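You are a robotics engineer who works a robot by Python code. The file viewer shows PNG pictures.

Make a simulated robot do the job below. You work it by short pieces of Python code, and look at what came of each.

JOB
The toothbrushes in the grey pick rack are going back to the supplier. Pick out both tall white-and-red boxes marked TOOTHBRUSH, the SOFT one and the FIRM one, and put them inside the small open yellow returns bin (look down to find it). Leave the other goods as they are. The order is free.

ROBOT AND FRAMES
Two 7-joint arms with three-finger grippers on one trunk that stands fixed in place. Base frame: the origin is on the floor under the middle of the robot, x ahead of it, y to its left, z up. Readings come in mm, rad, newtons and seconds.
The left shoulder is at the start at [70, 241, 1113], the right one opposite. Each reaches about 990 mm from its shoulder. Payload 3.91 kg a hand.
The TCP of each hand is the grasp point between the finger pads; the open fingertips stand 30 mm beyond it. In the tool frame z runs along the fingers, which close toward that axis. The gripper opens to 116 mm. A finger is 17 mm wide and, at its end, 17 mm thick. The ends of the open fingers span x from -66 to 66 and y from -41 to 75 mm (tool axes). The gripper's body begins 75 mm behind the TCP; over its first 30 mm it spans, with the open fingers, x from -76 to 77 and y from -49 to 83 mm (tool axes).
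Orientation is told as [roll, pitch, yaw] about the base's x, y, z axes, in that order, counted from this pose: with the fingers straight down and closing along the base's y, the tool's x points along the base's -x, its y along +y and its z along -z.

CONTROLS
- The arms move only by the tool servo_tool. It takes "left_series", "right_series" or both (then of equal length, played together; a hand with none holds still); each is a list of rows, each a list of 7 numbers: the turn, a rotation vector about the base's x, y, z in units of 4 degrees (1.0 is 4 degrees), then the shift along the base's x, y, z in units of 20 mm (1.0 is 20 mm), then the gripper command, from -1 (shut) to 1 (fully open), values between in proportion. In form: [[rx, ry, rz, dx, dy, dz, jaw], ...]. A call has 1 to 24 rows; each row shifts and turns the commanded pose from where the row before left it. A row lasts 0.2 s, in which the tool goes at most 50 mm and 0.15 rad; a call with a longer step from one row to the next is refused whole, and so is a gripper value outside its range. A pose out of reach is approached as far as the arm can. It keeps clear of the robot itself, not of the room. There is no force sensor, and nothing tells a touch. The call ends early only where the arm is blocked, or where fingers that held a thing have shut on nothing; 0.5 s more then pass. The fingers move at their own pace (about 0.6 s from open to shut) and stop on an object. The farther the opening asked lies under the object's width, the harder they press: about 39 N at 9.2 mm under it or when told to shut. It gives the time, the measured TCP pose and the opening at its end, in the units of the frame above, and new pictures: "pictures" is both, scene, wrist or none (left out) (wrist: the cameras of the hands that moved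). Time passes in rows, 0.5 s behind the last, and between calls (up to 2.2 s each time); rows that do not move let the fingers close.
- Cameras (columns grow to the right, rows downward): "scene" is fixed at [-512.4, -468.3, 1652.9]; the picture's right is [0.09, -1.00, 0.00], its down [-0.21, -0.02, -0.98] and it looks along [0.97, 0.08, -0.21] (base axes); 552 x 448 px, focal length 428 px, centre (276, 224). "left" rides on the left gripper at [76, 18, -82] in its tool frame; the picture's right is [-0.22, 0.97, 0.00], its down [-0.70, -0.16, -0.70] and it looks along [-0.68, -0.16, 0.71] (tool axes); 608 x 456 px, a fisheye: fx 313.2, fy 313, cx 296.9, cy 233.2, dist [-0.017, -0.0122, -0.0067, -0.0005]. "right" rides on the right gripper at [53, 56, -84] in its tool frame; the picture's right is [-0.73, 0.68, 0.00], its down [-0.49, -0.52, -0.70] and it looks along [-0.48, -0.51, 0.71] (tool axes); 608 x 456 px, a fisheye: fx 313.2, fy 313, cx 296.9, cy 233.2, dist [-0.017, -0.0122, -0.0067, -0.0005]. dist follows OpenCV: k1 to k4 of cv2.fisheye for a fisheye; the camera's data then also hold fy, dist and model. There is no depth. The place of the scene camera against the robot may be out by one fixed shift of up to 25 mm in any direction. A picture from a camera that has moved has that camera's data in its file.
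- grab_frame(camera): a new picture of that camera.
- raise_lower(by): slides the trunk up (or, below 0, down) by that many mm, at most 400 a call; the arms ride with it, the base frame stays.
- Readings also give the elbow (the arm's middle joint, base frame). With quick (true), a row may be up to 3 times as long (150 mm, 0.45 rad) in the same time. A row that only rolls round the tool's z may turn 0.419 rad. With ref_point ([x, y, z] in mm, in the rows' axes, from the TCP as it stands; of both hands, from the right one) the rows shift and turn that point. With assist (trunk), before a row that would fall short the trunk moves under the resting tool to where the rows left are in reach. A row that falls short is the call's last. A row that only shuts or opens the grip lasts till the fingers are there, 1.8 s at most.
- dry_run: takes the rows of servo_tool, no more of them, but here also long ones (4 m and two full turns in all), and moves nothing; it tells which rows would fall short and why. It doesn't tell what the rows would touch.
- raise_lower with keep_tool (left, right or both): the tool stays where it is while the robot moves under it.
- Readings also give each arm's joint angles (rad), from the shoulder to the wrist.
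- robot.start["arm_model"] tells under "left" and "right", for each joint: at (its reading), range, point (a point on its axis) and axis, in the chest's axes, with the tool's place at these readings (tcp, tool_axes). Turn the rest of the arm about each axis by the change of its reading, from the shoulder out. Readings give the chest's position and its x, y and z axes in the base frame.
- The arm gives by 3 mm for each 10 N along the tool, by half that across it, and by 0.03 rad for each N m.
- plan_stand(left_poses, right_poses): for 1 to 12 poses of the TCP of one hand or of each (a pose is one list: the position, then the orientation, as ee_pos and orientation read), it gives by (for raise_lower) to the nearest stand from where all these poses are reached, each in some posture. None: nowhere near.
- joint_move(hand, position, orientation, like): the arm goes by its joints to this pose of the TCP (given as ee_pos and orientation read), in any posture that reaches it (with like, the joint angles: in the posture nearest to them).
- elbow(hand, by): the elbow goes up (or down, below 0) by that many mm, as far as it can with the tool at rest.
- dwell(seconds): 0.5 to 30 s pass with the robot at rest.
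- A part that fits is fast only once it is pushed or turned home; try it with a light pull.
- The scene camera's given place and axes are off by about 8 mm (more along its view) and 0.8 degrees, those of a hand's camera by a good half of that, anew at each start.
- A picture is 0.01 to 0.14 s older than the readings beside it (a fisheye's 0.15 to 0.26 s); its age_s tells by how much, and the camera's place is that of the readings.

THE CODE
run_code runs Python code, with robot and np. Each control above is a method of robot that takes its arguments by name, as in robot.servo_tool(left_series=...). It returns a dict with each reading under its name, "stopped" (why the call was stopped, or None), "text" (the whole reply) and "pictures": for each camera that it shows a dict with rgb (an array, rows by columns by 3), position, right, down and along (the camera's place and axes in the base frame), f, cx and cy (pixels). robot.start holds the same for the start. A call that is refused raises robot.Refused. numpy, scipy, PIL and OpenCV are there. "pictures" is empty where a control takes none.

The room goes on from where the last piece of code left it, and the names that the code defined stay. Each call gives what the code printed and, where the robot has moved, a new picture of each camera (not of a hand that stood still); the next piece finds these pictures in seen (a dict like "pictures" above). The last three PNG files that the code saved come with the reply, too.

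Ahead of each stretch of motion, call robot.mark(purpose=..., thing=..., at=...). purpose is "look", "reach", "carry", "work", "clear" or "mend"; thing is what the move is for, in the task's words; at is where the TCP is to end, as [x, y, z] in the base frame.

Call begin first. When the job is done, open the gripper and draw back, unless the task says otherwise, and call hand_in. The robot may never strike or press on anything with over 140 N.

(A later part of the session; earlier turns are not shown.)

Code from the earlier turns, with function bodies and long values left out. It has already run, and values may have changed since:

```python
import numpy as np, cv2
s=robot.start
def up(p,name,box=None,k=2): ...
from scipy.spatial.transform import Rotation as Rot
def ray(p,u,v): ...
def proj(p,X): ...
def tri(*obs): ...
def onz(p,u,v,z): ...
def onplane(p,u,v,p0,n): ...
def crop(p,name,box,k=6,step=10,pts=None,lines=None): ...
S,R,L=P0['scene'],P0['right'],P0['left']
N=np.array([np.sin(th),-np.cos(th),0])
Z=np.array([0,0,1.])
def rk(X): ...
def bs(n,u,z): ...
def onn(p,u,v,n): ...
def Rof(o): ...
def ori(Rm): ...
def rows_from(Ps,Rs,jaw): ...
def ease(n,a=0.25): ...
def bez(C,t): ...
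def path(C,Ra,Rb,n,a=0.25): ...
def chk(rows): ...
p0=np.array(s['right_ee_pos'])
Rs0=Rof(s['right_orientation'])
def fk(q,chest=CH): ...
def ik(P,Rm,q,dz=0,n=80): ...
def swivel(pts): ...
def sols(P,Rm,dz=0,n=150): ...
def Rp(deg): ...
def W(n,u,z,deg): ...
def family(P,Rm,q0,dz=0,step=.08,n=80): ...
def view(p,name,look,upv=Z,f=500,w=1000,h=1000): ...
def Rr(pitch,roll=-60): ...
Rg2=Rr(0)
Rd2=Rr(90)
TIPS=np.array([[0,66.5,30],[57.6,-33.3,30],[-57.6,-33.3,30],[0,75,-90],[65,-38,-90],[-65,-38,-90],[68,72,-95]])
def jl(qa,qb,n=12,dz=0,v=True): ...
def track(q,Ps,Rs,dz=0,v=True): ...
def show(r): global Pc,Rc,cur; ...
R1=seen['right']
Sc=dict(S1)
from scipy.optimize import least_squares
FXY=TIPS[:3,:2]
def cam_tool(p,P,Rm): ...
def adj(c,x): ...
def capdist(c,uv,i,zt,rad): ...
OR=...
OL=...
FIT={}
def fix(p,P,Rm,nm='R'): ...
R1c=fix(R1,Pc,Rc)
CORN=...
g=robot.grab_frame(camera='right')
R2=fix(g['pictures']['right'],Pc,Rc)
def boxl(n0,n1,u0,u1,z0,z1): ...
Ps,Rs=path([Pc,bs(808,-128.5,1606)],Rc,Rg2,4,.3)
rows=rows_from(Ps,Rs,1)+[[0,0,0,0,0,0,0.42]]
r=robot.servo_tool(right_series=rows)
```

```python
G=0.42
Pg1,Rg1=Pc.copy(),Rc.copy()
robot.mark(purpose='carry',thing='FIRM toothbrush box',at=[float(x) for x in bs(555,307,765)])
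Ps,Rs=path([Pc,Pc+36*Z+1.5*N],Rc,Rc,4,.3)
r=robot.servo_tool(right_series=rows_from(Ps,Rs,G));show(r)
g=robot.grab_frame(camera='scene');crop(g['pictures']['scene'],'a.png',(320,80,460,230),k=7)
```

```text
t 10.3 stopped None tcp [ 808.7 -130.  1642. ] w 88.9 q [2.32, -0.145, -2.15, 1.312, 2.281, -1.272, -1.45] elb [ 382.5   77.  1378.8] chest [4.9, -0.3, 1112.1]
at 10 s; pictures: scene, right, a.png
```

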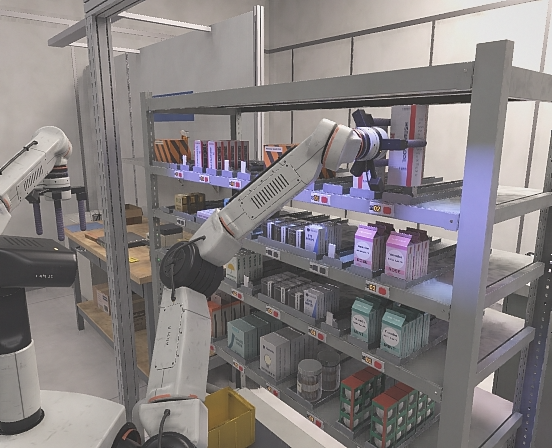

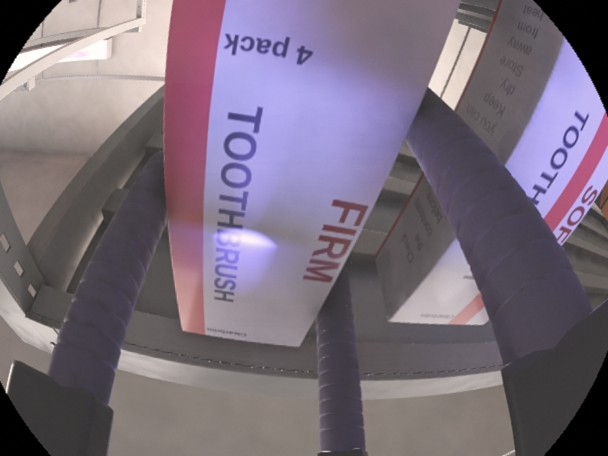

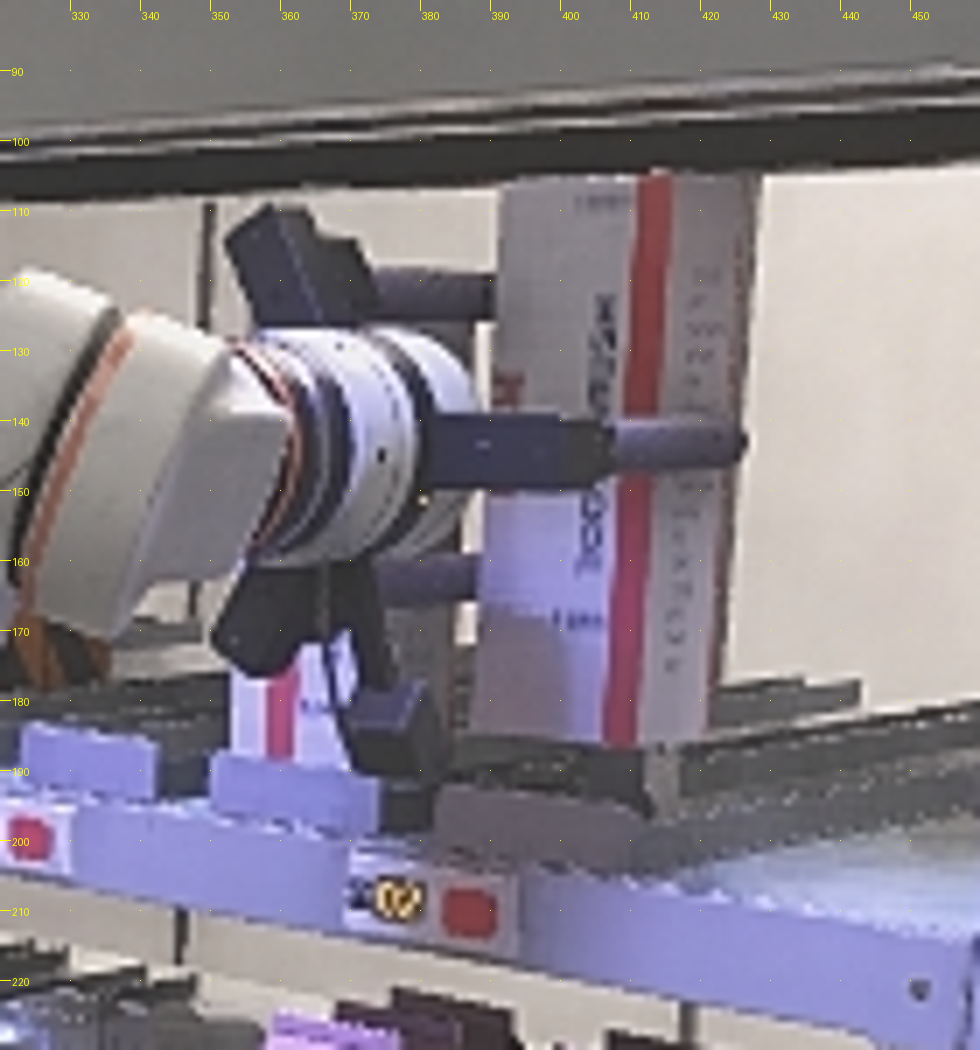

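```python
BOXT=np.array([Rg2.T@bs(n,u,z) for n in(-5,41) for u in(-46,19) for z in(-95,82)])
TIPS0=TIPS.copy();TIPS=np.vstack([TIPS0,BOXT])
qn=np.array(cur['right_joint angles'])
res=[]
FBs={z:family(bs(550,307,z),Rd2,[1.9,.6,.9,2.0,-1.0,-1.5,1.2]) for z in(930,1000)}
for (n_,u_,z_,pit) in [(600,-130,1300,80),(560,-130,1200,90),(620,-130,1150,90),(620,-50,1150,90),(600,-130,1050,90),(640,-60,1080,80),(640,-130,1200,70),(650,-50,1200,60)]:
    PP,RR=path([Pc,bs(730,-130,1642)],Rc,Rg2,5);P2,R2_=path([bs(730,-130,1642),bs(660,-130,1600),bs(660,-130,1400),bs(n_,u_,z_)],Rg2,Rr(pit),20)
    qm=track(qn,PP+P2,RR+R2_,v=False);print(n_,u_,z_,pit,qm.round(2),round(swivel(fk(qm)[2])))
    for z in FBs:
        ok=[(round(swivel(pt)),jl(qm,q,v=False)) for q,pt in FBs[z][:40:2]]
        ok=[o for o in ok if o[1][0]<190 and o[1][3]<45];print('    ',z,ok[-1] if ok else None)
```

```text
600 -130 1300 80 [ 2.3  -0.38 -1.93  1.76  1.71 -2.32 -1.06] -107
     930 (169, (188, np.float64(753.3), np.float64(-205.8), 22))
     1000 (166, (189, np.float64(748.9), np.float64(-205.8), 41))
560 -130 1200 90 [ 2.02 -0.38 -2.04  2.01  1.83 -2.45 -1.17] -95
     930 (173, (188, np.float64(705.7), np.float64(-211.8), 43))
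     1000 (-173, (153, np.float64(717.8), np.float64(-206.6), 38))
620 -130 1150 90 [ 2.09 -0.35 -1.79  1.95  1.7  -2.14 -1.24] -104
     930 (173, (157, np.float64(722.7), np.float64(-205.3), 42))
     1000 (-173, (122, np.float64(731.5), np.float64(-205.3), 40))
620 -50 1150 90 [ 1.73 -0.38 -2.1   1.94  2.46 -2.83 -0.69] -78
     930 (-173, (157, np.float64(729.4), np.float64(-136.5), 37))
     1000 (-163, (123, np.float64(731.7), np.float64(-130.9), 40))
600 -130 1050 90 [ 1.82 -0.38 -1.82  2.17  1.91 -2.11 -1.39] -94
     930 (-163, (107, np.float64(702.2), np.float64(-205.3), 40))
     1000 None
640 -60 1080 80 [ 1.5  -0.38 -2.16  2.11  2.56 -2.62 -0.89] -70
     930 (-158, (131, np.float64(730.9), np.float64(-144.8), 44))
     1000 None
640 -130 1200 70 [ 1.98 -0.38 -2.04  2.03  1.97 -2.13 -1.32] -94
     930 (178, (184, np.float64(736.1), np.float64(-210.5), 43))
     1000 (-168, (144, np.float64(742.1), np.float64(-205.3), 37))
650 -50 1200 60 [ 1.58 -0.38 -2.38  2.11  2.59 -2.55 -0.9 ] -65
     930 (-163, (187, np.float64(760.9), np.float64(-161.5), 33))
     1000 (-158, (164, np.float64(759.5), np.float64(-150.9), 44))
at 10 s; pictures: none, as the robot has not moved
```

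```python
def spline(WP,n,a=.2,wrot=300):
    # WP: (n,u,z,pitch) ; evenly timed along length, eased ends
    from scipy.interpolate import PchipInterpolator
    WP=np.array(WP,float);d=np.r_[0,np.cumsum(np.linalg.norm(np.diff(WP[:,:3],axis=0),axis=1))]
    f=PchipInterpolator(d,WP);ss=np.linspace(0,d[-1],800);X=f(ss);D=np.diff(X,axis=0)
    c=np.r_[0,np.cumsum((np.linalg.norm(D[:,:3],axis=1)**4+(np.radians(D[:,3])*wrot)**4)**.25)]
    Y=f(np.interp(ease(n,a)*c[-1],c,ss))
    return [bs(*y[:3]) for y in Y],[Rr(y[3]) for y in Y]
def sweep(Ps,Rs):
    for P,Rm in zip(Ps,Rs):
        T=np.array([rk(P+Rm@x) for x in TIPS]);print(rk(P).round(),'maxn',T[:,0].max(),'z',T[:,2].min(),T[:,2].max())
a=rk(Pc)
Ps,Rs=spline([(*a,0),(735,a[1],a[2],0),(680,-135,1590,15),(640,-145,1440,52),(590,-150,1260,90)],20,.18)
Rs[0]=Rc;Ps[0]=Pc
rows=rows_from(Ps,Rs,G);chk(rows);sweep(Ps,Rs)
d=robot.dry_run(right_series=rows);print(d['text'])
if d['text'].startswith('every'):
    r=robot.servo_tool(right_series=rows);show(r)
```

```text
20 max step 35.98009123306188 max turn 0.11470797706331969
[ 809. -130. 1642.] maxn 850.0 z 1545.9 1724.0
[ 804. -130. 1642.] maxn 844.5 z 1545.6 1724.0
[ 788. -130. 1642.] maxn 829.0 z 1545.6 1724.0
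[ 762. -130. 1642.] maxn 803.2 z 1545.6 1724.0
[ 726. -130. 1640.] maxn 767.9 z 1544.8 1722.4
[ 701. -132. 1621.] maxn 750.7 z 1522.2 1703.1
[ 685. -134. 1598.] maxn 742.7 z 1496.9 1682.1
[ 673. -136. 1574.] maxn 738.7 z 1471.1 1665.7
[ 665. -138. 1549.] maxn 737.3 z 1445.5 1646.9
[ 658. -140. 1523.] maxn 736.7 z 1420.6 1626.2
[ 653. -142. 1496.] maxn 736.0 z 1396.3 1603.4
[ 647. -144. 1469.] maxn 734.1 z 1372.9 1578.8
[ 640. -145. 1441.] maxn 730.1 z 1350.2 1552.4
[ 633. -146. 1413.] maxn 724.0 z 1328.1 1524.2
[ 625. -147. 1385.] maxn 716.6 z 1306.7 1494.3
[ 617. -148. 1356.] maxn 707.9 z 1285.7 1462.7
[ 609. -149. 1327.] maxn 698.0 z 1265.0 1429.4
[ 601. -150. 1298.] maxn 687.3 z 1244.9 1395.6
[ 595. -150. 1277.] maxn 679.0 z 1230.6 1370.5
[ 591. -150. 1264.] maxn 673.8 z 1221.9 1357.9
[ 590. -150. 1260.] maxn 672.0 z 1219.0 1355.0
every row is in reach
t 14.7 stopped None tcp [ 588.  -148.9 1259.5] w 88.9 q [2.175, -0.293, -1.99, 1.806, 1.798, -2.487, -1.077] elb [ 370.7  136.8 1332.9] chest [5.0, -0.4, 1112.5]
at 15 s; pictures: scene, right
```

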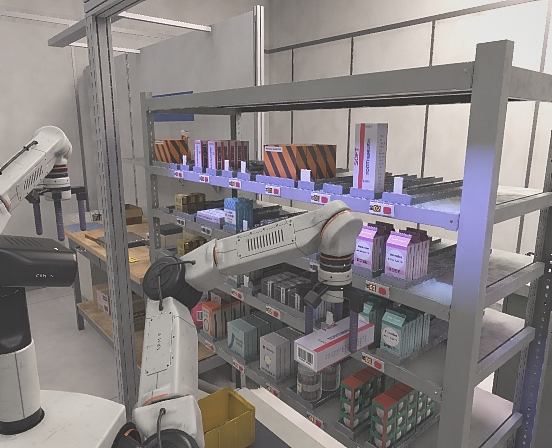

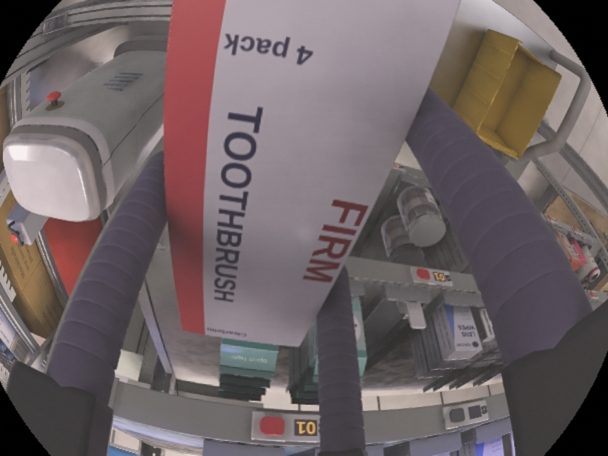

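```python
def grab(cam='right',k=1):
    gs=[robot.grab_frame(camera=cam) for i in range(k)];p=dict(gs[0]['pictures'][cam]);p['rgb']=np.mean([np.array(g['pictures'][cam]['rgb'],float) for g in gs],0)
    if cam=='right':return fix(p,Pc,Rc)
    if cam=='left':return fix(p,np.array(cur['left_ee_pos']),Rof(cur['left_orientation']),'L')
    return dict(p,cx=Sc['cx'],cy=Sc['cy'])
R3=grab('right',2);L3=grab('left',2);S3=grab('scene',2)
crop(R3,'a.png',(430,10,608,180),k=7)
crop(L3,'b.png',(70,10,230,150),k=8)
crop(S3,'c.png',(170,370,280,448),k=10)
```

```text
at 15 s; pictures: a.png, b.png, c.png
```

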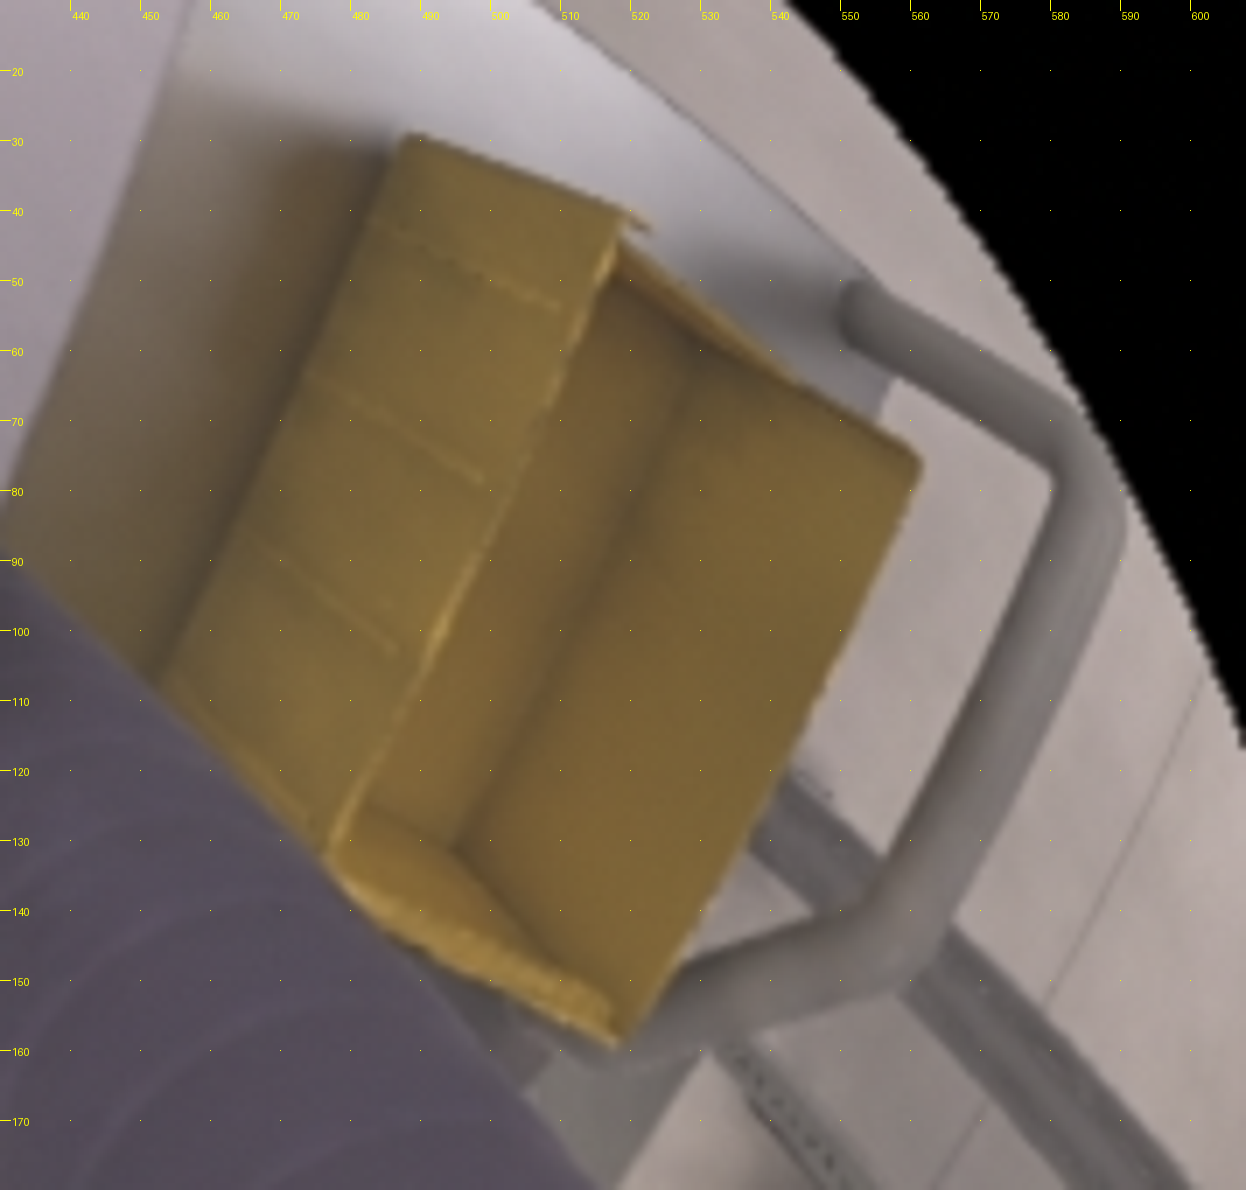

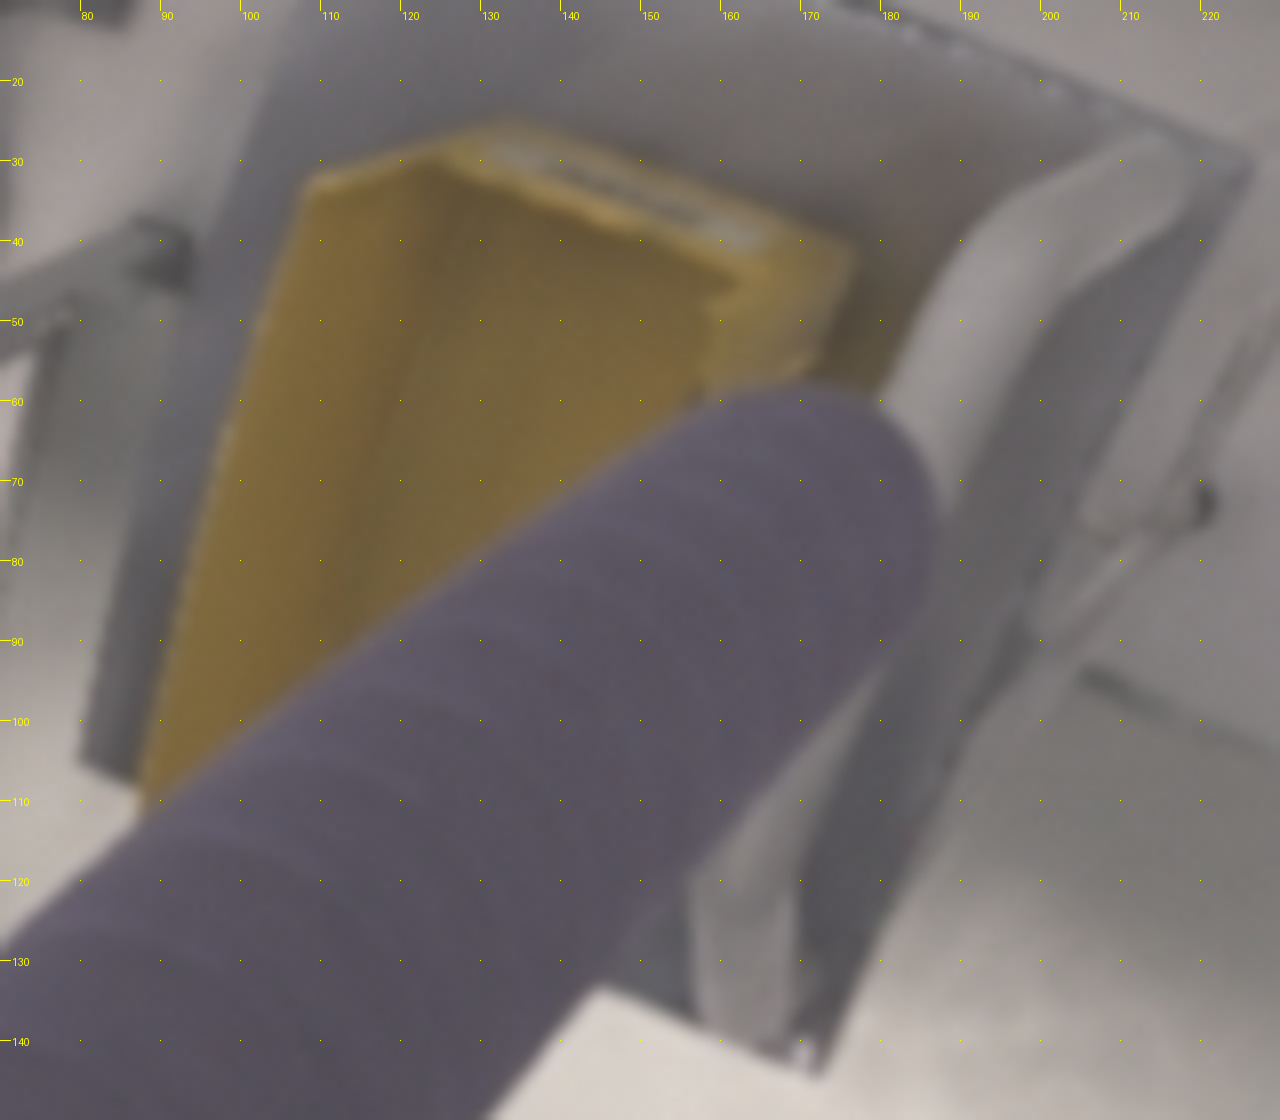

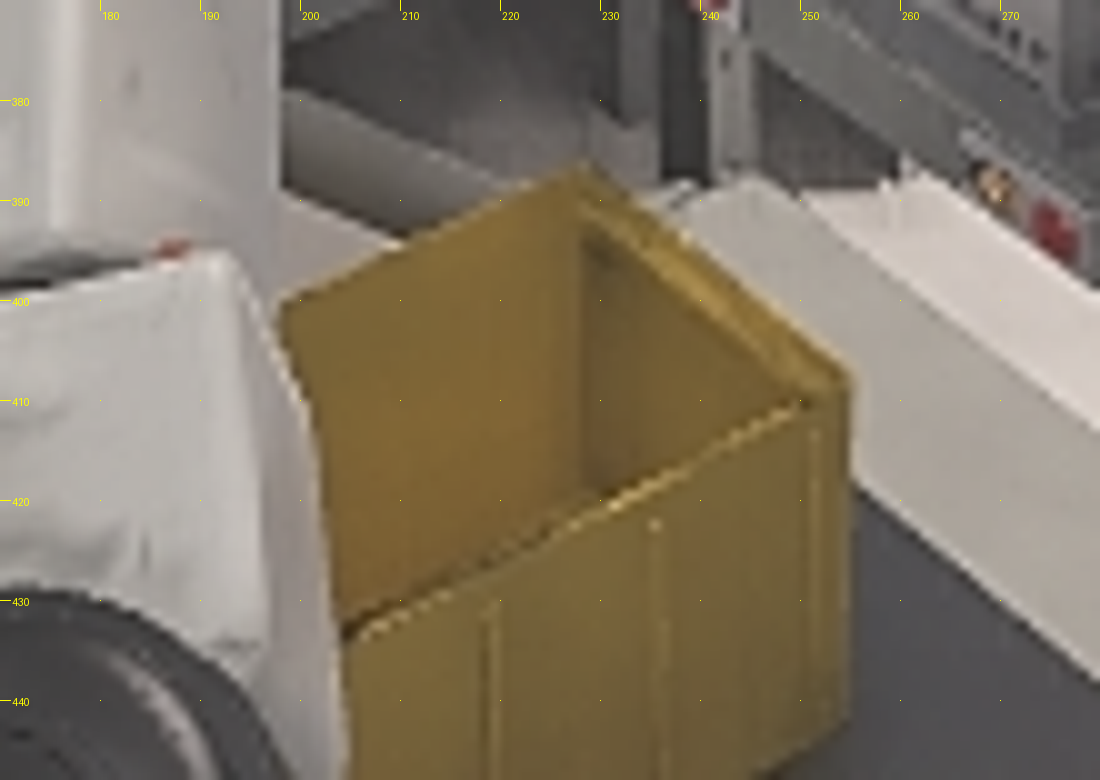

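```python
R0c=fix(R,p0,Rs0)
for n,o in [('near right top',[(R3,520,40.5),(L3,108.5,32.5)]),('near left top',[(R3,562,75),(L3,159,48)]),('near right bot',[(R3,487.5,28.5),(L3,133.5,24.3)]),
 ('far right top',[(R3,476.5,135),(S3,255.3,407.7),(R0c,553.5,98)]),('far left top',[(R3,518.5,160),(S3,228.5,386),(R0c,587,111)]),('far right bot',[(R3,452,107),(S3,254.7,442),(R0c,525,77.5)]),
 ('handle foot',[(R3,553,54),(L3,214,32)]),('handle bend',[(R3,585,77),(L3,196,43)])]:
    X,e=tri(*o);print(n,rk(X),e)
for z in(835,845):
    print(z,[rk(onz(R3,*a,z)) for a in[(520,40.5),(562,75),(476.5,135),(518.5,160)]],[rk(onz(L3,*a,z)) for a in[(108.5,32.5),(159,48),(87.3,110)]])
print([rk(onz(R3,*a,718)) for a in[(487.5,28.5),(452,107),(494.5,131)]],[rk(onz(L3,*a,718)) for a in[(133.5,24.3),(177.5,40.5)]])
qm=np.array(cur['right_joint angles'])
FB=family(bs(550,307,935),Rd2,[1.9,.6,.9,2.0,-1.0,-1.5,1.2])
for q,pt in FB[6:20]:print(q.round(2),round(swivel(pt)),jl(qm,q,v=False))
```

```text
near right top [438.2 223.5 828.6] [1.0, 1.0]
near left top [435.6 366.5 828.7] [3.4, 3.4]
near right bot [440.3 226.9 699.4] [1.9, 1.9]
far right top [660.4 201.  859.9] [5.4, 9.4, 10.0]
far left top [666.6 346.3 856.1] [6.2, 13.2, 7.0]
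far right bot [654.2 194.1 751.1] [6.6, 10.3, 11.0]
handle foot [382.8 446.2 695.8] [1.7, 1.7]
handle bend [390.9 442.4 833.3] [2.7, 2.7]
835 [array([440.2, 219. , 835. ]), array([439.6, 361.7, 835. ]), array([661.9, 218.6, 835. ]), array([672.9, 359.8, 835. ])] [array([434.9, 226.5, 835. ]), array([430.1, 367.4, 835. ]), array([652.2, 226.4, 835. ])]
845 [array([441.8, 211.3, 845. ]), array([441.2, 351.1, 845. ]), array([659. , 210.9, 845. ]), array([669.8, 349.2, 845. ])] [array([431.4, 231.6, 845. ]), array([426.6, 370.4, 845. ]), array([645.4, 231.6, 845. ])]
[array([444.2, 216.2, 718. ]), array([655.1, 211.1, 718. ]), array([665.8, 354.1, 718. ])] [array([432.9, 234.2, 718. ]), array([433.6, 371.8, 718. ])]
[ 2.56 -0.18  0.03  1.72  0.44 -0.97 -0.01] -172 (148, np.float64(750.4), np.float64(-228.1), 5)
[ 2.56 -0.15  0.06  1.72  0.38 -0.97  0.03] -175 (154, np.float64(749.5), np.float64(-228.1), 8)
[ 2.55 -0.12  0.08  1.72  0.33 -0.96  0.07] -177 (159, np.float64(748.3), np.float64(-228.1), 10)
[ 2.55 -0.09  0.11  1.72  0.27 -0.96  0.11] -179 (164, np.float64(747.0), np.float64(-228.1), 13)
[ 2.55 -0.05  0.13  1.72  0.21 -0.96  0.15] 178 (169, np.float64(745.4), np.float64(-228.1), 17)
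[ 2.54 -0.02  0.16  1.72  0.16 -0.96  0.2 ] 176 (174, np.float64(743.6), np.float64(-228.1), 21)
[ 2.54  0.01  0.19  1.72  0.11 -0.97  0.24] 174 (180, np.float64(741.5), np.float64(-228.1), 25)
[ 2.53  0.04  0.21  1.72  0.05 -0.98  0.28] 171 (185, np.float64(739.3), np.float64(-228.3), 29)
[ 2.52  0.07  0.24  1.72  0.   -0.99  0.32] 169 (190, np.float64(736.8), np.float64(-229.2), 33)
[ 2.52  0.1   0.27  1.72 -0.05 -0.99  0.37] 166 (196, np.float64(734.5), np.float64(-230.1), 38)
[ 2.51  0.13  0.29  1.72 -0.1  -1.01  0.41] 164 (201, np.float64(731.8), np.float64(-230.9), 42)
[ 2.5   0.17  0.32  1.72 -0.15 -1.02  0.45] 162 (206, np.float64(729.0), np.float64(-231.7), 46)
[ 2.49  0.2   0.35  1.72 -0.2  -1.04  0.49] 159 (212, np.float64(726.0), np.float64(-232.5), 50)
[ 2.47  0.23  0.38  1.72 -0.24 -1.06  0.54] 157 (217, np.float64(722.8), np.float64(-233.3), 54)
at 15 s; pictures: none, as the robot has not moved
```

```python
qb=FB[12][0];jl(qm,qb,n=8)
r=robot.joint_move(hand='right',position=[float(x) for x in bs(550,307,935)],orientation=[float(x) for x in ori(Rd2)],like=[float(x) for x in qb]);show(r);print(r['text'])
```

```text
0.0 tcp [ 584. -152. 1260.] dev 0 dir [   0.    0. -100.] maxn 666.7 wr [ 584. -153. 1485.] el [ 372.  137. 1330.]
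0.12 tcp [ 611. -149. 1188.] dev 64 dir [-18.   1. -98.] maxn 697.0 wr [ 651. -151. 1409.] el [ 381.  124. 1338.]
0.25 tcp [ 627. -133. 1117.] dev 116 dir [-32.  -4. -94.] maxn 725.5 wr [ 700. -125. 1330.] el [ 389.  111. 1345.]
0.38 tcp [ 634. -104. 1051.] dev 154 dir [-42. -12. -90.] maxn 739.1 wr [ 728.  -77. 1254.] el [ 394.  100. 1352.]
0.5 tcp [636. -59. 994.] dev 176 dir [-44. -21. -87.] maxn 741.5 wr [ 735.  -10. 1190.] el [ 397.   89. 1360.]
0.62 tcp [633.   5. 947.] dev 178 dir [-38. -29. -88.] maxn 733.7 wr [ 718.   69. 1145.] el [ 397.   79. 1368.]
0.75 tcp [622.  88. 918.] dev 153 dir [-26. -30. -92.] maxn 713.2 wr [ 681.  155. 1124.] el [ 395.   69. 1377.]
0.88 tcp [597. 192. 911.] dev 96 dir [-12. -20. -97.] maxn 680.2 wr [ 624.  237. 1129.] el [ 391.   57. 1388.]
1.0 tcp [550. 307. 935.] dev 0 dir [   0.    0. -100.] maxn 632.0 wr [ 550.  307. 1160.] el [ 386.   44. 1399.]
Traceback (most recent call last):
  File "code26", line 3, in <module>
    r=robot.joint_move(hand='right',position=[float(x) for x in bs(550,307,935)],orientation=[float(x) for x in ori(Rd2)],like=[float(x) for x in qb]);show(r);print(r['text'])
Refused: it found no way there; nothing moved
at 15 s; pictures: scene
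```

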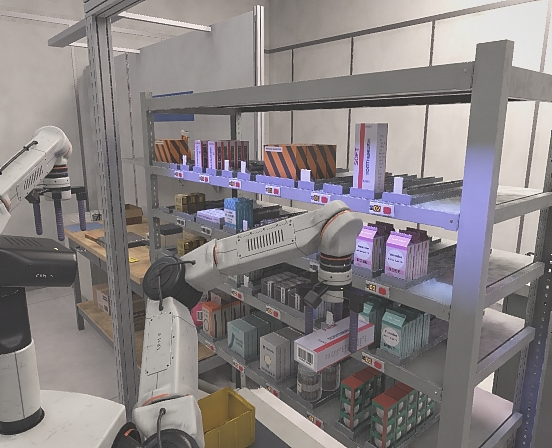

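```python
def jl2(qa,qb,n=12):
    qa=np.array(qa);qb=np.array(qb);A=fk(qa)[0];B=fk(qb)[0];Ln=np.linalg.norm(B-A);d=(B-A)/Ln;o=[];pp=[]
    for t in np.linspace(0,1,n+1):
        p,r,pts,_=fk(qa+(qb-qa)*t);tt=np.clip((p-A)@d,0,Ln);T=p+TIPS@r.T;pp.append(p)
        o.append([np.linalg.norm(p-A-tt*d),min(A[2],B[2])-p[2],(T@N).max(),pts[5]@N,-T[:,2].min(),np.degrees(np.arccos(min(1,-r[2,2]))),-T[:,0].min()])
    o=np.array(o).max(0);return dict(dev=round(o[0]),sink=round(o[1]),hand_n=round(o[2]),wrist_n=round(o[3]),minz=round(-o[4]),tilt=round(o[5]),minx=round(-o[6]),len=round(np.linalg.norm(np.diff(pp,axis=0),axis=1).sum()))
cands=[]
for n_ in(420,470,520,560):
  for u_ in(-100,-30,50,130,220,307):
    for z_ in(960,1050,1150):
        P=bs(n_,u_,z_);F=family(P,Rd2,[2.5,.2,.3,2.1,-.1,-1.3,.2],step=.2,n=16)
        for q,pt in F:
            sw=swivel(pt)%360
            if not 120<sw<185 or q[5]>0:continue
            j=jl2(qm,q)
            if j['dev']<180 and j['sink']<40 and j['wrist_n']<690:
                cands.append((j['len']+np.linalg.norm(P-bs(550,307,935)),(n_,u_,z_),round(sw),q,j))
cands.sort(key=lambda c:c[0]+3*c[2]);seenk=set()
for c in cands:
    if c[1] in seenk:continue
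    seenk.add(c[1]);print(round(c[0]),c[1],c[2],c[3].round(2),c[4])
```

```text
685 (560, 130, 960) 185 [ 2.83 -0.03 -0.17  2.11  0.35 -0.85 -0.29] {'dev': 126, 'sink': 5, 'hand_n': 707, 'wrist_n': 678, 'minz': 901, 'tilt': 19, 'minx': 210, 'len': 506}
703 (520, 130, 960) 180 [ 2.9   0.01 -0.08  2.21  0.22 -0.81 -0.15] {'dev': 135, 'sink': 9, 'hand_n': 694, 'wrist_n': 668, 'minz': 893, 'tilt': 22, 'minx': 210, 'len': 522}
722 (470, 220, 960) 181 [ 2.84 -0.07  0.15  2.11  0.26 -0.84  0.08] {'dev': 149, 'sink': 14, 'hand_n': 706, 'wrist_n': 684, 'minz': 888, 'tilt': 24, 'minx': 210, 'len': 601}
783 (420, 220, 960) 178 [ 2.89 -0.03  0.27  2.2   0.16 -0.81  0.25] {'dev': 157, 'sink': 20, 'hand_n': 697, 'wrist_n': 678, 'minz': 879, 'tilt': 27, 'minx': 210, 'len': 625}
at 15 s; pictures: none, as the robot has not moved
```

```python
best=[]
FB=family(bs(550,307,945),Rd2,[1.9,.6,.9,2.0,-1.0,-1.5,1.2])
for n_ in(520,560,600):
  for u_ in(-60,0,60,130):
    for z_ in(960,1000,1050,1100):
        P=bs(n_,u_,z_);F=family(P,Rd2,[2.8,-.2,-.5,2.1,.8,-1.1,-.5],step=.15,n=14)
        for q,pt in F:
            if q[5]>0 or q[0]>2.9 or q[0]<2:continue
            j=jl2(qm,q)
            if not(j['dev']<170 and j['sink']<40 and j['wrist_n']<690 and j['hand_n']<730):continue
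            for q2,pt2 in FB[14:40:3]:
                j2=jl2(q,q2)
                if j2['dev']<170 and j2['sink']<35 and j2['wrist_n']<690 and j2['hand_n']<730 and j2['minz']>865:
                    best.append((j['len']+j2['len']+2*(swivel(pt2)%360),(n_,u_,z_),round(swivel(pt)),round(swivel(pt2)),q,q2,j,j2))
best.sort(key=lambda c:c[0]);seenk=set()
for c in best:
    if c[1] in seenk:continue
    seenk.add(c[1]);print(round(c[0]),c[1:4],c[4].round(2),c[5].round(2),'\n   ',c[6],'\n   ',c[7])
```

```text
19, 'wrist_n': 674, 'minz': 1004, 'tilt': 12, 'minx': 210, 'len': 401} 
    {'dev': 58, 'sink': 13, 'hand_n': 682, 'wrist_n': 601, 'minz': 882, 'tilt': 14, 'minx': 412, 'len': 251}
944 ((600, 0, 1050), -158, 144) [ 2.88 -0.24 -0.66  2.11  0.74 -1.18 -0.79] [ 2.41  0.39  0.55  1.72 -0.43 -1.2   0.74] 
    {'dev': 60, 'sink': 0, 'hand_n': 693, 'wrist_n': 641, 'minz': 1008, 'tilt': 10, 'minx': 210, 'len': 295} 
    {'dev': 65, 'sink': 24, 'hand_n': 682, 'wrist_n': 614, 'minz': 868, 'tilt': 17, 'minx': 328, 'len': 362}
947 ((560, 130, 1000), -157, 152) [ 2.83 -0.32 -0.34  2.09  0.79 -1.07 -0.55] [ 2.46  0.29  0.45  1.72 -0.31 -1.12  0.62] 
    {'dev': 82, 'sink': 0, 'hand_n': 708, 'wrist_n': 659, 'minz': 959, 'tilt': 12, 'minx': 210, 'len': 430} 
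    {'dev': 47, 'sink': 14, 'hand_n': 642, 'wrist_n': 562, 'minz': 880, 'tilt': 11, 'minx': 389, 'len': 214}
952 ((560, 60, 1000), -159, 144) [ 2.89 -0.26 -0.44  2.2   0.73 -1.02 -0.69] [ 2.41  0.39  0.55  1.72 -0.43 -1.2   0.74] 
    {'dev': 73, 'sink': 0, 'hand_n': 694, 'wrist_n': 643, 'minz': 959, 'tilt': 12, 'minx': 210, 'len': 378} 
    {'dev': 58, 'sink': 25, 'hand_n': 642, 'wrist_n': 567, 'minz': 866, 'tilt': 14, 'minx': 341, 'len': 287}
958 ((600, 130, 1000), -158, 152) [ 2.75 -0.26 -0.39  1.98  0.76 -1.09 -0.56] [ 2.46  0.29  0.45  1.72 -0.31 -1.12  0.62] 
    {'dev': 86, 'sink': 0, 'hand_n': 723, 'wrist_n': 676, 'minz': 959, 'tilt': 11, 'minx': 210, 'len': 433} 
    {'dev': 49, 'sink': 18, 'hand_n': 682, 'wrist_n': 600, 'minz': 876, 'tilt': 11, 'minx': 415, 'len': 222}
962 ((560, -60, 1050), -153, 152) [ 2.89 -0.36 -0.83  2.26  0.83 -1.21 -1.02] [ 2.46  0.29  0.45  1.72 -0.31 -1.12  0.62] 
    {'dev': 36, 'sink': 0, 'hand_n': 676, 'wrist_n': 603, 'minz': 1009, 'tilt': 10, 'minx': 210, 'len': 246} 
    {'dev': 67, 'sink': 26, 'hand_n': 652, 'wrist_n': 603, 'minz': 868, 'tilt': 19, 'minx': 257, 'len': 413}
965 ((600, 60, 1000), -160, 152) [ 2.81 -0.21 -0.49  2.09  0.71 -1.04 -0.69] [ 2.46  0.29  0.45  1.72 -0.31 -1.12  0.62] 
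    {'dev': 78, 'sink': 0, 'hand_n': 709, 'wrist_n': 660, 'minz': 958, 'tilt': 11, 'minx': 210, 'len': 382} 
    {'dev': 47, 'sink': 21, 'hand_n': 682, 'wrist_n': 602, 'minz': 873, 'tilt': 11, 'minx': 370, 'len': 280}
969 ((560, 0, 1000), -158, 152) [ 2.89 -0.28 -0.6   2.27  0.76 -1.01 -0.88] [ 2.46  0.29  0.45  1.72 -0.31 -1.12  0.62] 
    {'dev': 59, 'sink': 0, 'hand_n': 688, 'wrist_n': 625, 'minz': 959, 'tilt': 11, 'minx': 210, 'len': 333} 
    {'dev': 50, 'sink': 25, 'hand_n': 642, 'wrist_n': 579, 'minz': 867, 'tilt': 14, 'minx': 299, 'len': 333}
971 ((600, -60, 1050), -156, 152) [ 2.84 -0.26 -0.83  2.15  0.79 -1.2  -0.98] [ 2.46  0.29  0.45  1.72 -0.31 -1.12  0.62] 
    {'dev': 44, 'sink': 0, 'hand_n': 688, 'wrist_n': 625, 'minz': 1009, 'tilt': 9, 'minx': 210, 'len': 253} 
    {'dev': 66, 'sink': 25, 'hand_n': 682, 'wrist_n': 628, 'minz': 868, 'tilt': 17, 'minx': 286, 'len': 415}
975 ((560, 130, 960), -153, 159) [ 2.74 -0.36 -0.36  2.11  0.9  -0.99 -0.68] [ 2.5   0.2   0.35  1.72 -0.18 -1.06  0.49] 
    {'dev': 80, 'sink': 0, 'hand_n': 715, 'wrist_n': 659, 'minz': 919, 'tilt': 10, 'minx': 210, 'len': 452} 
    {'dev': 43, 'sink': 27, 'hand_n': 642, 'wrist_n': 562, 'minz': 866, 'tilt': 10, 'minx': 390, 'len': 204}
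977 ((520, 130, 960), -156, 152) [ 2.84 -0.35 -0.26  2.21  0.83 -0.93 -0.61] [ 2.46  0.29  0.45  1.72 -0.31 -1.12  0.62] 
    {'dev': 85, 'sink': 0, 'hand_n': 703, 'wrist_n': 649, 'minz': 919, 'tilt': 12, 'minx': 210, 'len': 462} 
    {'dev': 49, 'sink': 24, 'hand_n': 632, 'wrist_n': 550, 'minz': 867, 'tilt': 11, 'minx': 361, 'len': 212}
981 ((600, 0, 1000), -167, 144) [ 2.89 -0.1  -0.56  2.16  0.55 -0.97 -0.73] [ 2.41  0.39  0.55  1.72 -0.43 -1.2   0.74] 
    {'dev': 82, 'sink': 0, 'hand_n': 695, 'wrist_n': 649, 'minz': 955, 'tilt': 12, 'minx': 210, 'len': 358} 
    {'dev': 49, 'sink': 25, 'hand_n': 682, 'wrist_n': 607, 'minz': 868, 'tilt': 12, 'minx': 328, 'len': 336}
985 ((600, 130, 960), -159, 159) [ 2.69 -0.24 -0.38  2.01  0.77 -0.98 -0.62] [ 2.5   0.2   0.35  1.72 -0.18 -1.06  0.49] 
    {'dev': 90, 'sink': 0, 'hand_n': 727, 'wrist_n': 679, 'minz': 919, 'tilt': 10, 'minx': 210, 'len': 462} 
    {'dev': 38, 'sink': 25, 'hand_n': 682, 'wrist_n': 600, 'minz': 870, 'tilt': 8, 'minx': 419, 'len': 204}
988 ((560, 60, 960), -164, 152) [ 2.84 -0.17 -0.39  2.23  0.63 -0.86 -0.69] [ 2.46  0.29  0.45  1.72 -0.31 -1.12  0.62] 
    {'dev': 87, 'sink': 0, 'hand_n': 699, 'wrist_n': 650, 'minz': 918, 'tilt': 12, 'minx': 210, 'len': 421} 
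    {'dev': 40, 'sink': 27, 'hand_n': 642, 'wrist_n': 565, 'minz': 866, 'tilt': 10, 'minx': 341, 'len': 264}
990 ((520, 60, 960), -155, 159) [ 2.87 -0.35 -0.4   2.33  0.87 -0.91 -0.83] [ 2.5   0.2   0.35  1.72 -0.18 -1.06  0.49] 
    {'dev': 70, 'sink': 0, 'hand_n': 695, 'wrist_n': 630, 'minz': 919, 'tilt': 12, 'minx': 210, 'len': 407} 
    {'dev': 38, 'sink': 25, 'hand_n': 632, 'wrist_n': 550, 'minz': 867, 'tilt': 10, 'minx': 313, 'len': 264}
1000 ((600, 60, 960), -161, 159) [ 2.74 -0.18 -0.47  2.12  0.72 -0.92 -0.76] [ 2.5   0.2   0.35  1.72 -0.18 -1.06  0.49] 
    {'dev': 83, 'sink': 0, 'hand_n': 714, 'wrist_n': 664, 'minz': 919, 'tilt': 10, 'minx': 210, 'len': 415} 
    {'dev': 36, 'sink': 27, 'hand_n': 682, 'wrist_n': 601, 'minz': 868, 'tilt': 8, 'minx': 370, 'len': 266}
1005 ((560, -60, 1000), -156, 159) [ 2.85 -0.28 -0.78  2.32  0.81 -1.03 -1.09] [ 2.5   0.2   0.35  1.72 -0.18 -1.06  0.49] 
    {'dev': 46, 'sink': 0, 'hand_n': 683, 'wrist_n': 609, 'minz': 959, 'tilt': 10, 'minx': 210, 'len': 297} 
    {'dev': 50, 'sink': 26, 'hand_n': 654, 'wrist_n': 597, 'minz': 867, 'tilt': 14, 'minx': 257, 'len': 389}
1012 ((600, -60, 1000), -166, 152) [ 2.88 -0.1  -0.71  2.2   0.59 -0.97 -0.92] [ 2.46  0.29  0.45  1.72 -0.31 -1.12  0.62] 
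    {'dev': 67, 'sink': 0, 'hand_n': 686, 'wrist_n': 634, 'minz': 959, 'tilt': 10, 'minx': 210, 'len': 320} 
    {'dev': 46, 'sink': 23, 'hand_n': 684, 'wrist_n': 620, 'minz': 871, 'tilt': 12, 'minx': 286, 'len': 389}
1015 ((560, 0, 960), -163, 159) [ 2.85 -0.18 -0.54  2.3   0.67 -0.85 -0.89] [ 2.5   0.2   0.35  1.72 -0.18 -1.06  0.49] 
    {'dev': 72, 'sink': 0, 'hand_n': 691, 'wrist_n': 632, 'minz': 919, 'tilt': 11, 'minx': 210, 'len': 379} 
    {'dev': 32, 'sink': 25, 'hand_n': 644, 'wrist_n': 578, 'minz': 869, 'tilt': 9, 'minx': 299, 'len': 317}
1020 ((520, 0, 960), -154, 167) [ 2.86 -0.35 -0.56  2.41  0.9  -0.91 -1.03] [ 2.53  0.1   0.26  1.72 -0.03 -1.02  0.36] 
    {'dev': 58, 'sink': 0, 'hand_n': 688, 'wrist_n': 614, 'minz': 919, 'tilt': 12, 'minx': 210, 'len': 369} 
    {'dev': 32, 'sink': 25, 'hand_n': 632, 'wrist_n': 557, 'minz': 869, 'tilt': 10, 'minx': 271, 'len': 318}
1024 ((600, 0, 960), -163, 159) [ 2.78 -0.12 -0.58  2.19  0.66 -0.88 -0.88] [ 2.5   0.2   0.35  1.72 -0.18 -1.06  0.49] 
    {'dev': 77, 'sink': 0, 'hand_n': 702, 'wrist_n': 650, 'minz': 919, 'tilt': 10, 'minx': 210, 'len': 383} 
    {'dev': 34, 'sink': 28, 'hand_n': 682, 'wrist_n': 608, 'minz': 867, 'tilt': 8, 'minx': 328, 'len': 322}
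1050 ((560, -60, 960), -166, 159) [ 2.89 -0.11 -0.68  2.35  0.6  -0.81 -1.01] [ 2.5   0.2   0.35  1.72 -0.18 -1.06  0.49] 
    {'dev': 67, 'sink': 0, 'hand_n': 682, 'wrist_n': 618, 'minz': 919, 'tilt': 10, 'minx': 210, 'len': 354} 
    {'dev': 36, 'sink': 26, 'hand_n': 659, 'wrist_n': 593, 'minz': 869, 'tilt': 9, 'minx': 257, 'len': 377}
1056 ((520, -60, 960), -156, 167) [ 2.86 -0.29 -0.72  2.46  0.84 -0.87 -1.18] [ 2.53  0.1   0.26  1.72 -0.03 -1.02  0.36] 
    {'dev': 52, 'sink': 0, 'hand_n': 682, 'wrist_n': 601, 'minz': 919, 'tilt': 11, 'minx': 210, 'len': 343} 
    {'dev': 38, 'sink': 28, 'hand_n': 640, 'wrist_n': 574, 'minz': 867, 'tilt': 10, 'minx': 229, 'len': 380}
1059 ((600, -60, 960), -166, 159) [ 2.82 -0.06 -0.7   2.23  0.6  -0.85 -1.  ] [ 2.5   0.2   0.35  1.72 -0.18 -1.06  0.49] 
    {'dev': 72, 'sink': 0, 'hand_n': 691, 'wrist_n': 637, 'minz': 919, 'tilt': 10, 'minx': 210, 'len': 359} 
    {'dev': 37, 'sink': 27, 'hand_n': 686, 'wrist_n': 619, 'minz': 868, 'tilt': 8, 'minx': 286, 'len': 381}
at 15 s; pictures: none, as the robot has not moved
```

```python
cs=[c for c in best if c[4][0]<2.87 and c[4][1]>-.31 and c[6]['wrist_n']<670]
c=cs[0];print(c[1:4],c[4].round(2),c[5].round(2),c[6],c[7])
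fl=lambda v:[float(x) for x in v]
r=robot.joint_move(hand='right',position=fl(bs(*c[1])),orientation=fl(ori(Rd2)),like=fl(c[4]));show(r)
```

```text
((600, 60, 1050), -156, 144) [ 2.84 -0.29 -0.56  2.04  0.8  -1.22 -0.67] [ 2.41  0.39  0.55  1.72 -0.43 -1.2   0.74] {'dev': 65, 'sink': 0, 'hand_n': 704, 'wrist_n': 654, 'minz': 1008, 'tilt': 10, 'minx': 210, 'len': 335} {'dev': 67, 'sink': 21, 'hand_n': 682, 'wrist_n': 607, 'minz': 871, 'tilt': 17, 'minx': 370, 'len': 314}
Traceback (most recent call last):
  File "code29", line 5, in <module>
    r=robot.joint_move(hand='right',position=fl(bs(*c[1])),orientation=fl(ori(Rd2)),like=fl(c[4]));show(r)
Refused: it found no way there; nothing moved
at 15 s; pictures: scene
```

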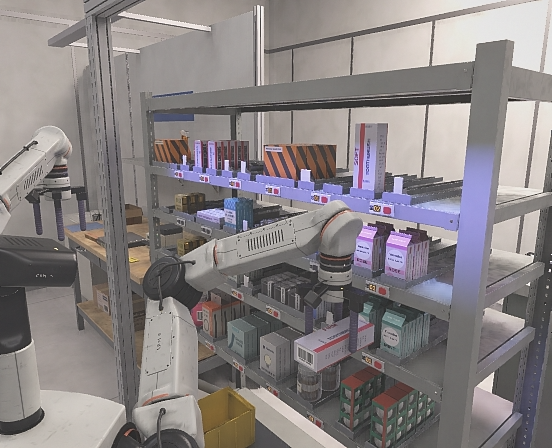

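```python
F=family(Pc,Rd2,qm)
for q,pt in F[::3]:print(q.round(2),round(swivel(pt)),pt[3].round())
qe=F[-3][0]
print('from raised');track(qe,*path([Pc,bs(610,-130,980),bs(600,60,950),bs(550,307,940)],Rd2,Rd2,16))
for z_ in(1100,1000):
    ql=track(qm,*path([Pc,bs(620,-150,z_)],Rd2,Rd2,10),v=False)
    F=family(bs(620,-150,z_),Rd2,ql);print(z_,ql.round(2))
    for q,pt in F[::6]:print('   ',q.round(2),round(swivel(pt)),pt[3].round())
```

```text
[ 2.02 -0.22 -2.15  1.8   2.16 -2.8  -0.91] -90 [ 393. -189. 1288.]
[ 2.08 -0.25 -2.09  1.8   2.   -2.67 -0.99] -94 [ 382. -178. 1303.]
[ 2.15 -0.28 -2.01  1.8   1.85 -2.53 -1.05] -100 [ 367. -166. 1322.]
[ 2.24 -0.32 -1.91  1.8   1.7  -2.4  -1.08] -107 [ 347. -155. 1344.]
[ 2.34 -0.35 -1.81  1.8   1.56 -2.29 -1.09] -114 [ 323. -145. 1367.]
[ 2.45 -0.37 -1.69  1.8   1.42 -2.18 -1.08] -121 [ 295. -139. 1390.]
[ 2.57 -0.37 -1.56  1.8   1.29 -2.08 -1.05] -129 [ 264. -137. 1412.]
[ 2.69 -0.36 -1.43  1.8   1.16 -2.   -1.  ] -137 [ 230. -140. 1432.]
[ 2.81 -0.34 -1.3   1.8   1.03 -1.93 -0.94] -146 [ 194. -147. 1450.]
[ 2.93 -0.3  -1.18  1.8   0.91 -1.87 -0.86] -154 [ 158. -161. 1464.]
from raised
[ 588. -149. 1260.] [ 2.85 -0.33 -1.26  1.8   0.99 -1.91 -0.91] el [ 236.   20. 1455.] -149
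[ 589. -148. 1251.] [ 2.84 -0.33 -1.26  1.82  0.99 -1.88 -0.93] el [ 237.   22. 1454.] -148
[ 590. -146. 1226.] [ 2.82 -0.34 -1.25  1.87  0.98 -1.81 -0.98] el [ 241.   30. 1450.] -148
[ 593. -139. 1187.] [ 2.79 -0.35 -1.23  1.95  0.97 -1.7  -1.05] el [ 247.   40. 1445.] -146
[ 596. -126. 1140.] [ 2.74 -0.36 -1.19  2.04  0.99 -1.57 -1.12] el [ 257.   55. 1436.] -144
[ 598. -104. 1093.] [ 2.69 -0.37 -1.13  2.11  1.02 -1.45 -1.16] el [ 266.   71. 1426.] -142
[ 599.  -77. 1055.] [ 2.65 -0.38 -1.05  2.15  1.06 -1.36 -1.18] el [ 270.   84. 1417.] -141
[ 598.  -44. 1024.] [ 2.65 -0.38 -0.92  2.18  1.06 -1.26 -1.14] el [ 270.   86. 1415.] -143
[596.  -6. 999.] [ 2.66 -0.38 -0.8   2.18  1.05 -1.17 -1.07] el [ 268.   88. 1414.] -144
[592.  36. 980.] [ 2.67 -0.38 -0.67  2.16  1.03 -1.11 -0.98] el [ 266.   90. 1413.] -146
[587.  83. 965.] [ 2.67 -0.38 -0.54  2.12  1.01 -1.06 -0.86] el [ 265.   93. 1411.] -148
[580. 134. 955.] [ 2.66 -0.38 -0.43  2.06  0.97 -1.03 -0.72] el [ 265.   97. 1408.] -150
[572. 189. 948.] [ 2.64 -0.38 -0.32  1.97  0.92 -1.02 -0.56] el [ 267.  104. 1403.] -152
[563. 239. 944.] [ 2.61 -0.38 -0.23  1.87  0.87 -1.03 -0.42] el [ 271.  112. 1396.] -154
[556. 276. 941.] [ 2.58 -0.38 -0.18  1.79  0.83 -1.05 -0.31] el [ 276.  118. 1389.] -156
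[552. 299. 940.] [ 2.56 -0.38 -0.15  1.74  0.8  -1.06 -0.24] el [ 279.  123. 1384.] -157
[550. 307. 940.] [ 2.56 -0.38 -0.14  1.72  0.79 -1.06 -0.22] el [ 281.  125. 1382.] -157
1100 [ 1.86 -0.27 -1.9   2.04  1.94 -2.25 -1.32]
    [ 1.59 -0.15 -2.12  2.04  2.53 -2.81 -0.99] -74 [ 439. -214. 1138.]
    [ 1.7  -0.21 -2.04  2.04  2.23 -2.53 -1.19] -82 [ 433. -194. 1173.]
    [ 1.86 -0.27 -1.9   2.04  1.94 -2.25 -1.32] -93 [ 417. -172. 1226.]
    [ 2.07 -0.32 -1.72  2.04  1.66 -1.98 -1.38] -107 [ 385. -155. 1289.]
    [ 2.31 -0.33 -1.52  2.04  1.4  -1.74 -1.37] -122 [ 338. -151. 1353.]
    [ 2.55 -0.29 -1.31  2.04  1.12 -1.53 -1.29] -137 [ 279. -164. 1410.]
    [ 2.79 -0.21 -1.11  2.04  0.84 -1.38 -1.14] -153 [ 212. -194. 1452.]
1000 [ 1.69 -0.29 -1.78  2.16  2.06 -2.12 -1.44]
    [ 1.35 -0.17 -2.04  2.16  2.78 -2.81 -0.97] -67 [ 433. -208. 1044.]
    [ 1.44 -0.21 -1.97  2.16  2.48 -2.54 -1.19] -74 [ 436. -193. 1078.]
    [ 1.6  -0.27 -1.86  2.16  2.2  -2.26 -1.37] -84 [ 435. -175. 1131.]
    [ 1.79 -0.31 -1.71  2.16  1.93 -1.98 -1.49] -96 [ 422. -161. 1197.]
    [ 2.03 -0.32 -1.53  2.16  1.67 -1.71 -1.55] -110 [ 395. -157. 1270.]
    [ 2.27 -0.28 -1.34  2.16  1.41 -1.45 -1.54] -125 [ 353. -168. 1341.]
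    [ 2.51 -0.21 -1.17  2.16  1.12 -1.23 -1.46] -141 [ 299. -194. 1401.]
    [ 2.72 -0.1  -1.02  2.16  0.81 -1.06 -1.3 ] -156 [ 238. -232. 1444.]
    [ 2.9   0.03 -0.9   2.16  0.49 -0.96 -1.07] -170 [ 178. -278. 1466.]
at 15 s; pictures: none, as the robot has not moved
```

```python
done=False
for P_,sw in[((580,60,1000),-168),((560,60,980),-170),((580,0,1000),-164),((600,-60,1000),-160),((560,-60,980),-158),((600,-140,1000),-156),((560,-140,1000),-150)]:
    F=family(bs(*P_),Rd2,[2.8,-.2,-.5,2.1,.8,-1.1,-.5],step=.05)
    q,pt=min(F,key=lambda a:abs(swivel(a[1])%360-sw%360));j=jl2(qm,q);print(P_,q.round(2),pt[3].round(),j)
    if j['wrist_n']>680 or j['hand_n']>730:continue
    try:
        r=robot.joint_move(hand='right',position=fl(bs(*P_)),orientation=fl(ori(Rd2)),like=fl(q));show(r);done=True;break
    except robot.Refused as e:print('   ',e)
```

```text
(580, 60, 1000) [ 2.9  -0.13 -0.4   2.15  0.55 -0.98 -0.57] [ 188. -206. 1463.] {'dev': 91, 'sink': 0, 'hand_n': 699, 'wrist_n': 656, 'minz': 953, 'tilt': 14, 'minx': 210, 'len': 398}
    it found no way there; nothing moved
(560, 60, 980) [ 2.91 -0.11 -0.35  2.22  0.49 -0.89 -0.55] [ 183. -213. 1465.] {'dev': 97, 'sink': 0, 'hand_n': 694, 'wrist_n': 652, 'minz': 932, 'tilt': 15, 'minx': 210, 'len': 419}
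    it found no way there; nothing moved
(580, 0, 1000) [ 2.9  -0.17 -0.56  2.22  0.62 -0.98 -0.79] [ 184. -197. 1463.] {'dev': 72, 'sink': 0, 'hand_n': 688, 'wrist_n': 637, 'minz': 958, 'tilt': 12, 'minx': 210, 'len': 346}
    it found no way there; nothing moved
(600, -60, 1000) [ 2.82 -0.17 -0.76  2.2   0.72 -1.01 -1.02] [ 208. -202. 1455.] {'dev': 56, 'sink': 0, 'hand_n': 691, 'wrist_n': 631, 'minz': 959, 'tilt': 9, 'minx': 210, 'len': 307}
    it found no way there; nothing moved
(560, -60, 980) [ 2.85 -0.23 -0.74  2.33  0.76 -0.94 -1.09] [ 199. -180. 1455.] {'dev': 52, 'sink': 0, 'hand_n': 685, 'wrist_n': 613, 'minz': 939, 'tilt': 10, 'minx': 210, 'len': 321}
    it found no way there; nothing moved
(600, -140, 1000) [ 2.76 -0.14 -0.99  2.22  0.8  -1.04 -1.28] [ 225. -217. 1449.] {'dev': 41, 'sink': 0, 'hand_n': 689, 'wrist_n': 615, 'minz': 959, 'tilt': 7, 'minx': 210, 'len': 278}
t 18.3 stopped None tcp [ 600.  -141.3 1001.1] w 88.9 q [2.768, -0.14, -1.0, 2.225, 0.794, -1.035, -1.29] elb [3.1160e+02 3.0000e-01 1.4518e+03] chest [4.7, -0.5, 1112.0]
at 18 s; pictures: scene, right
```

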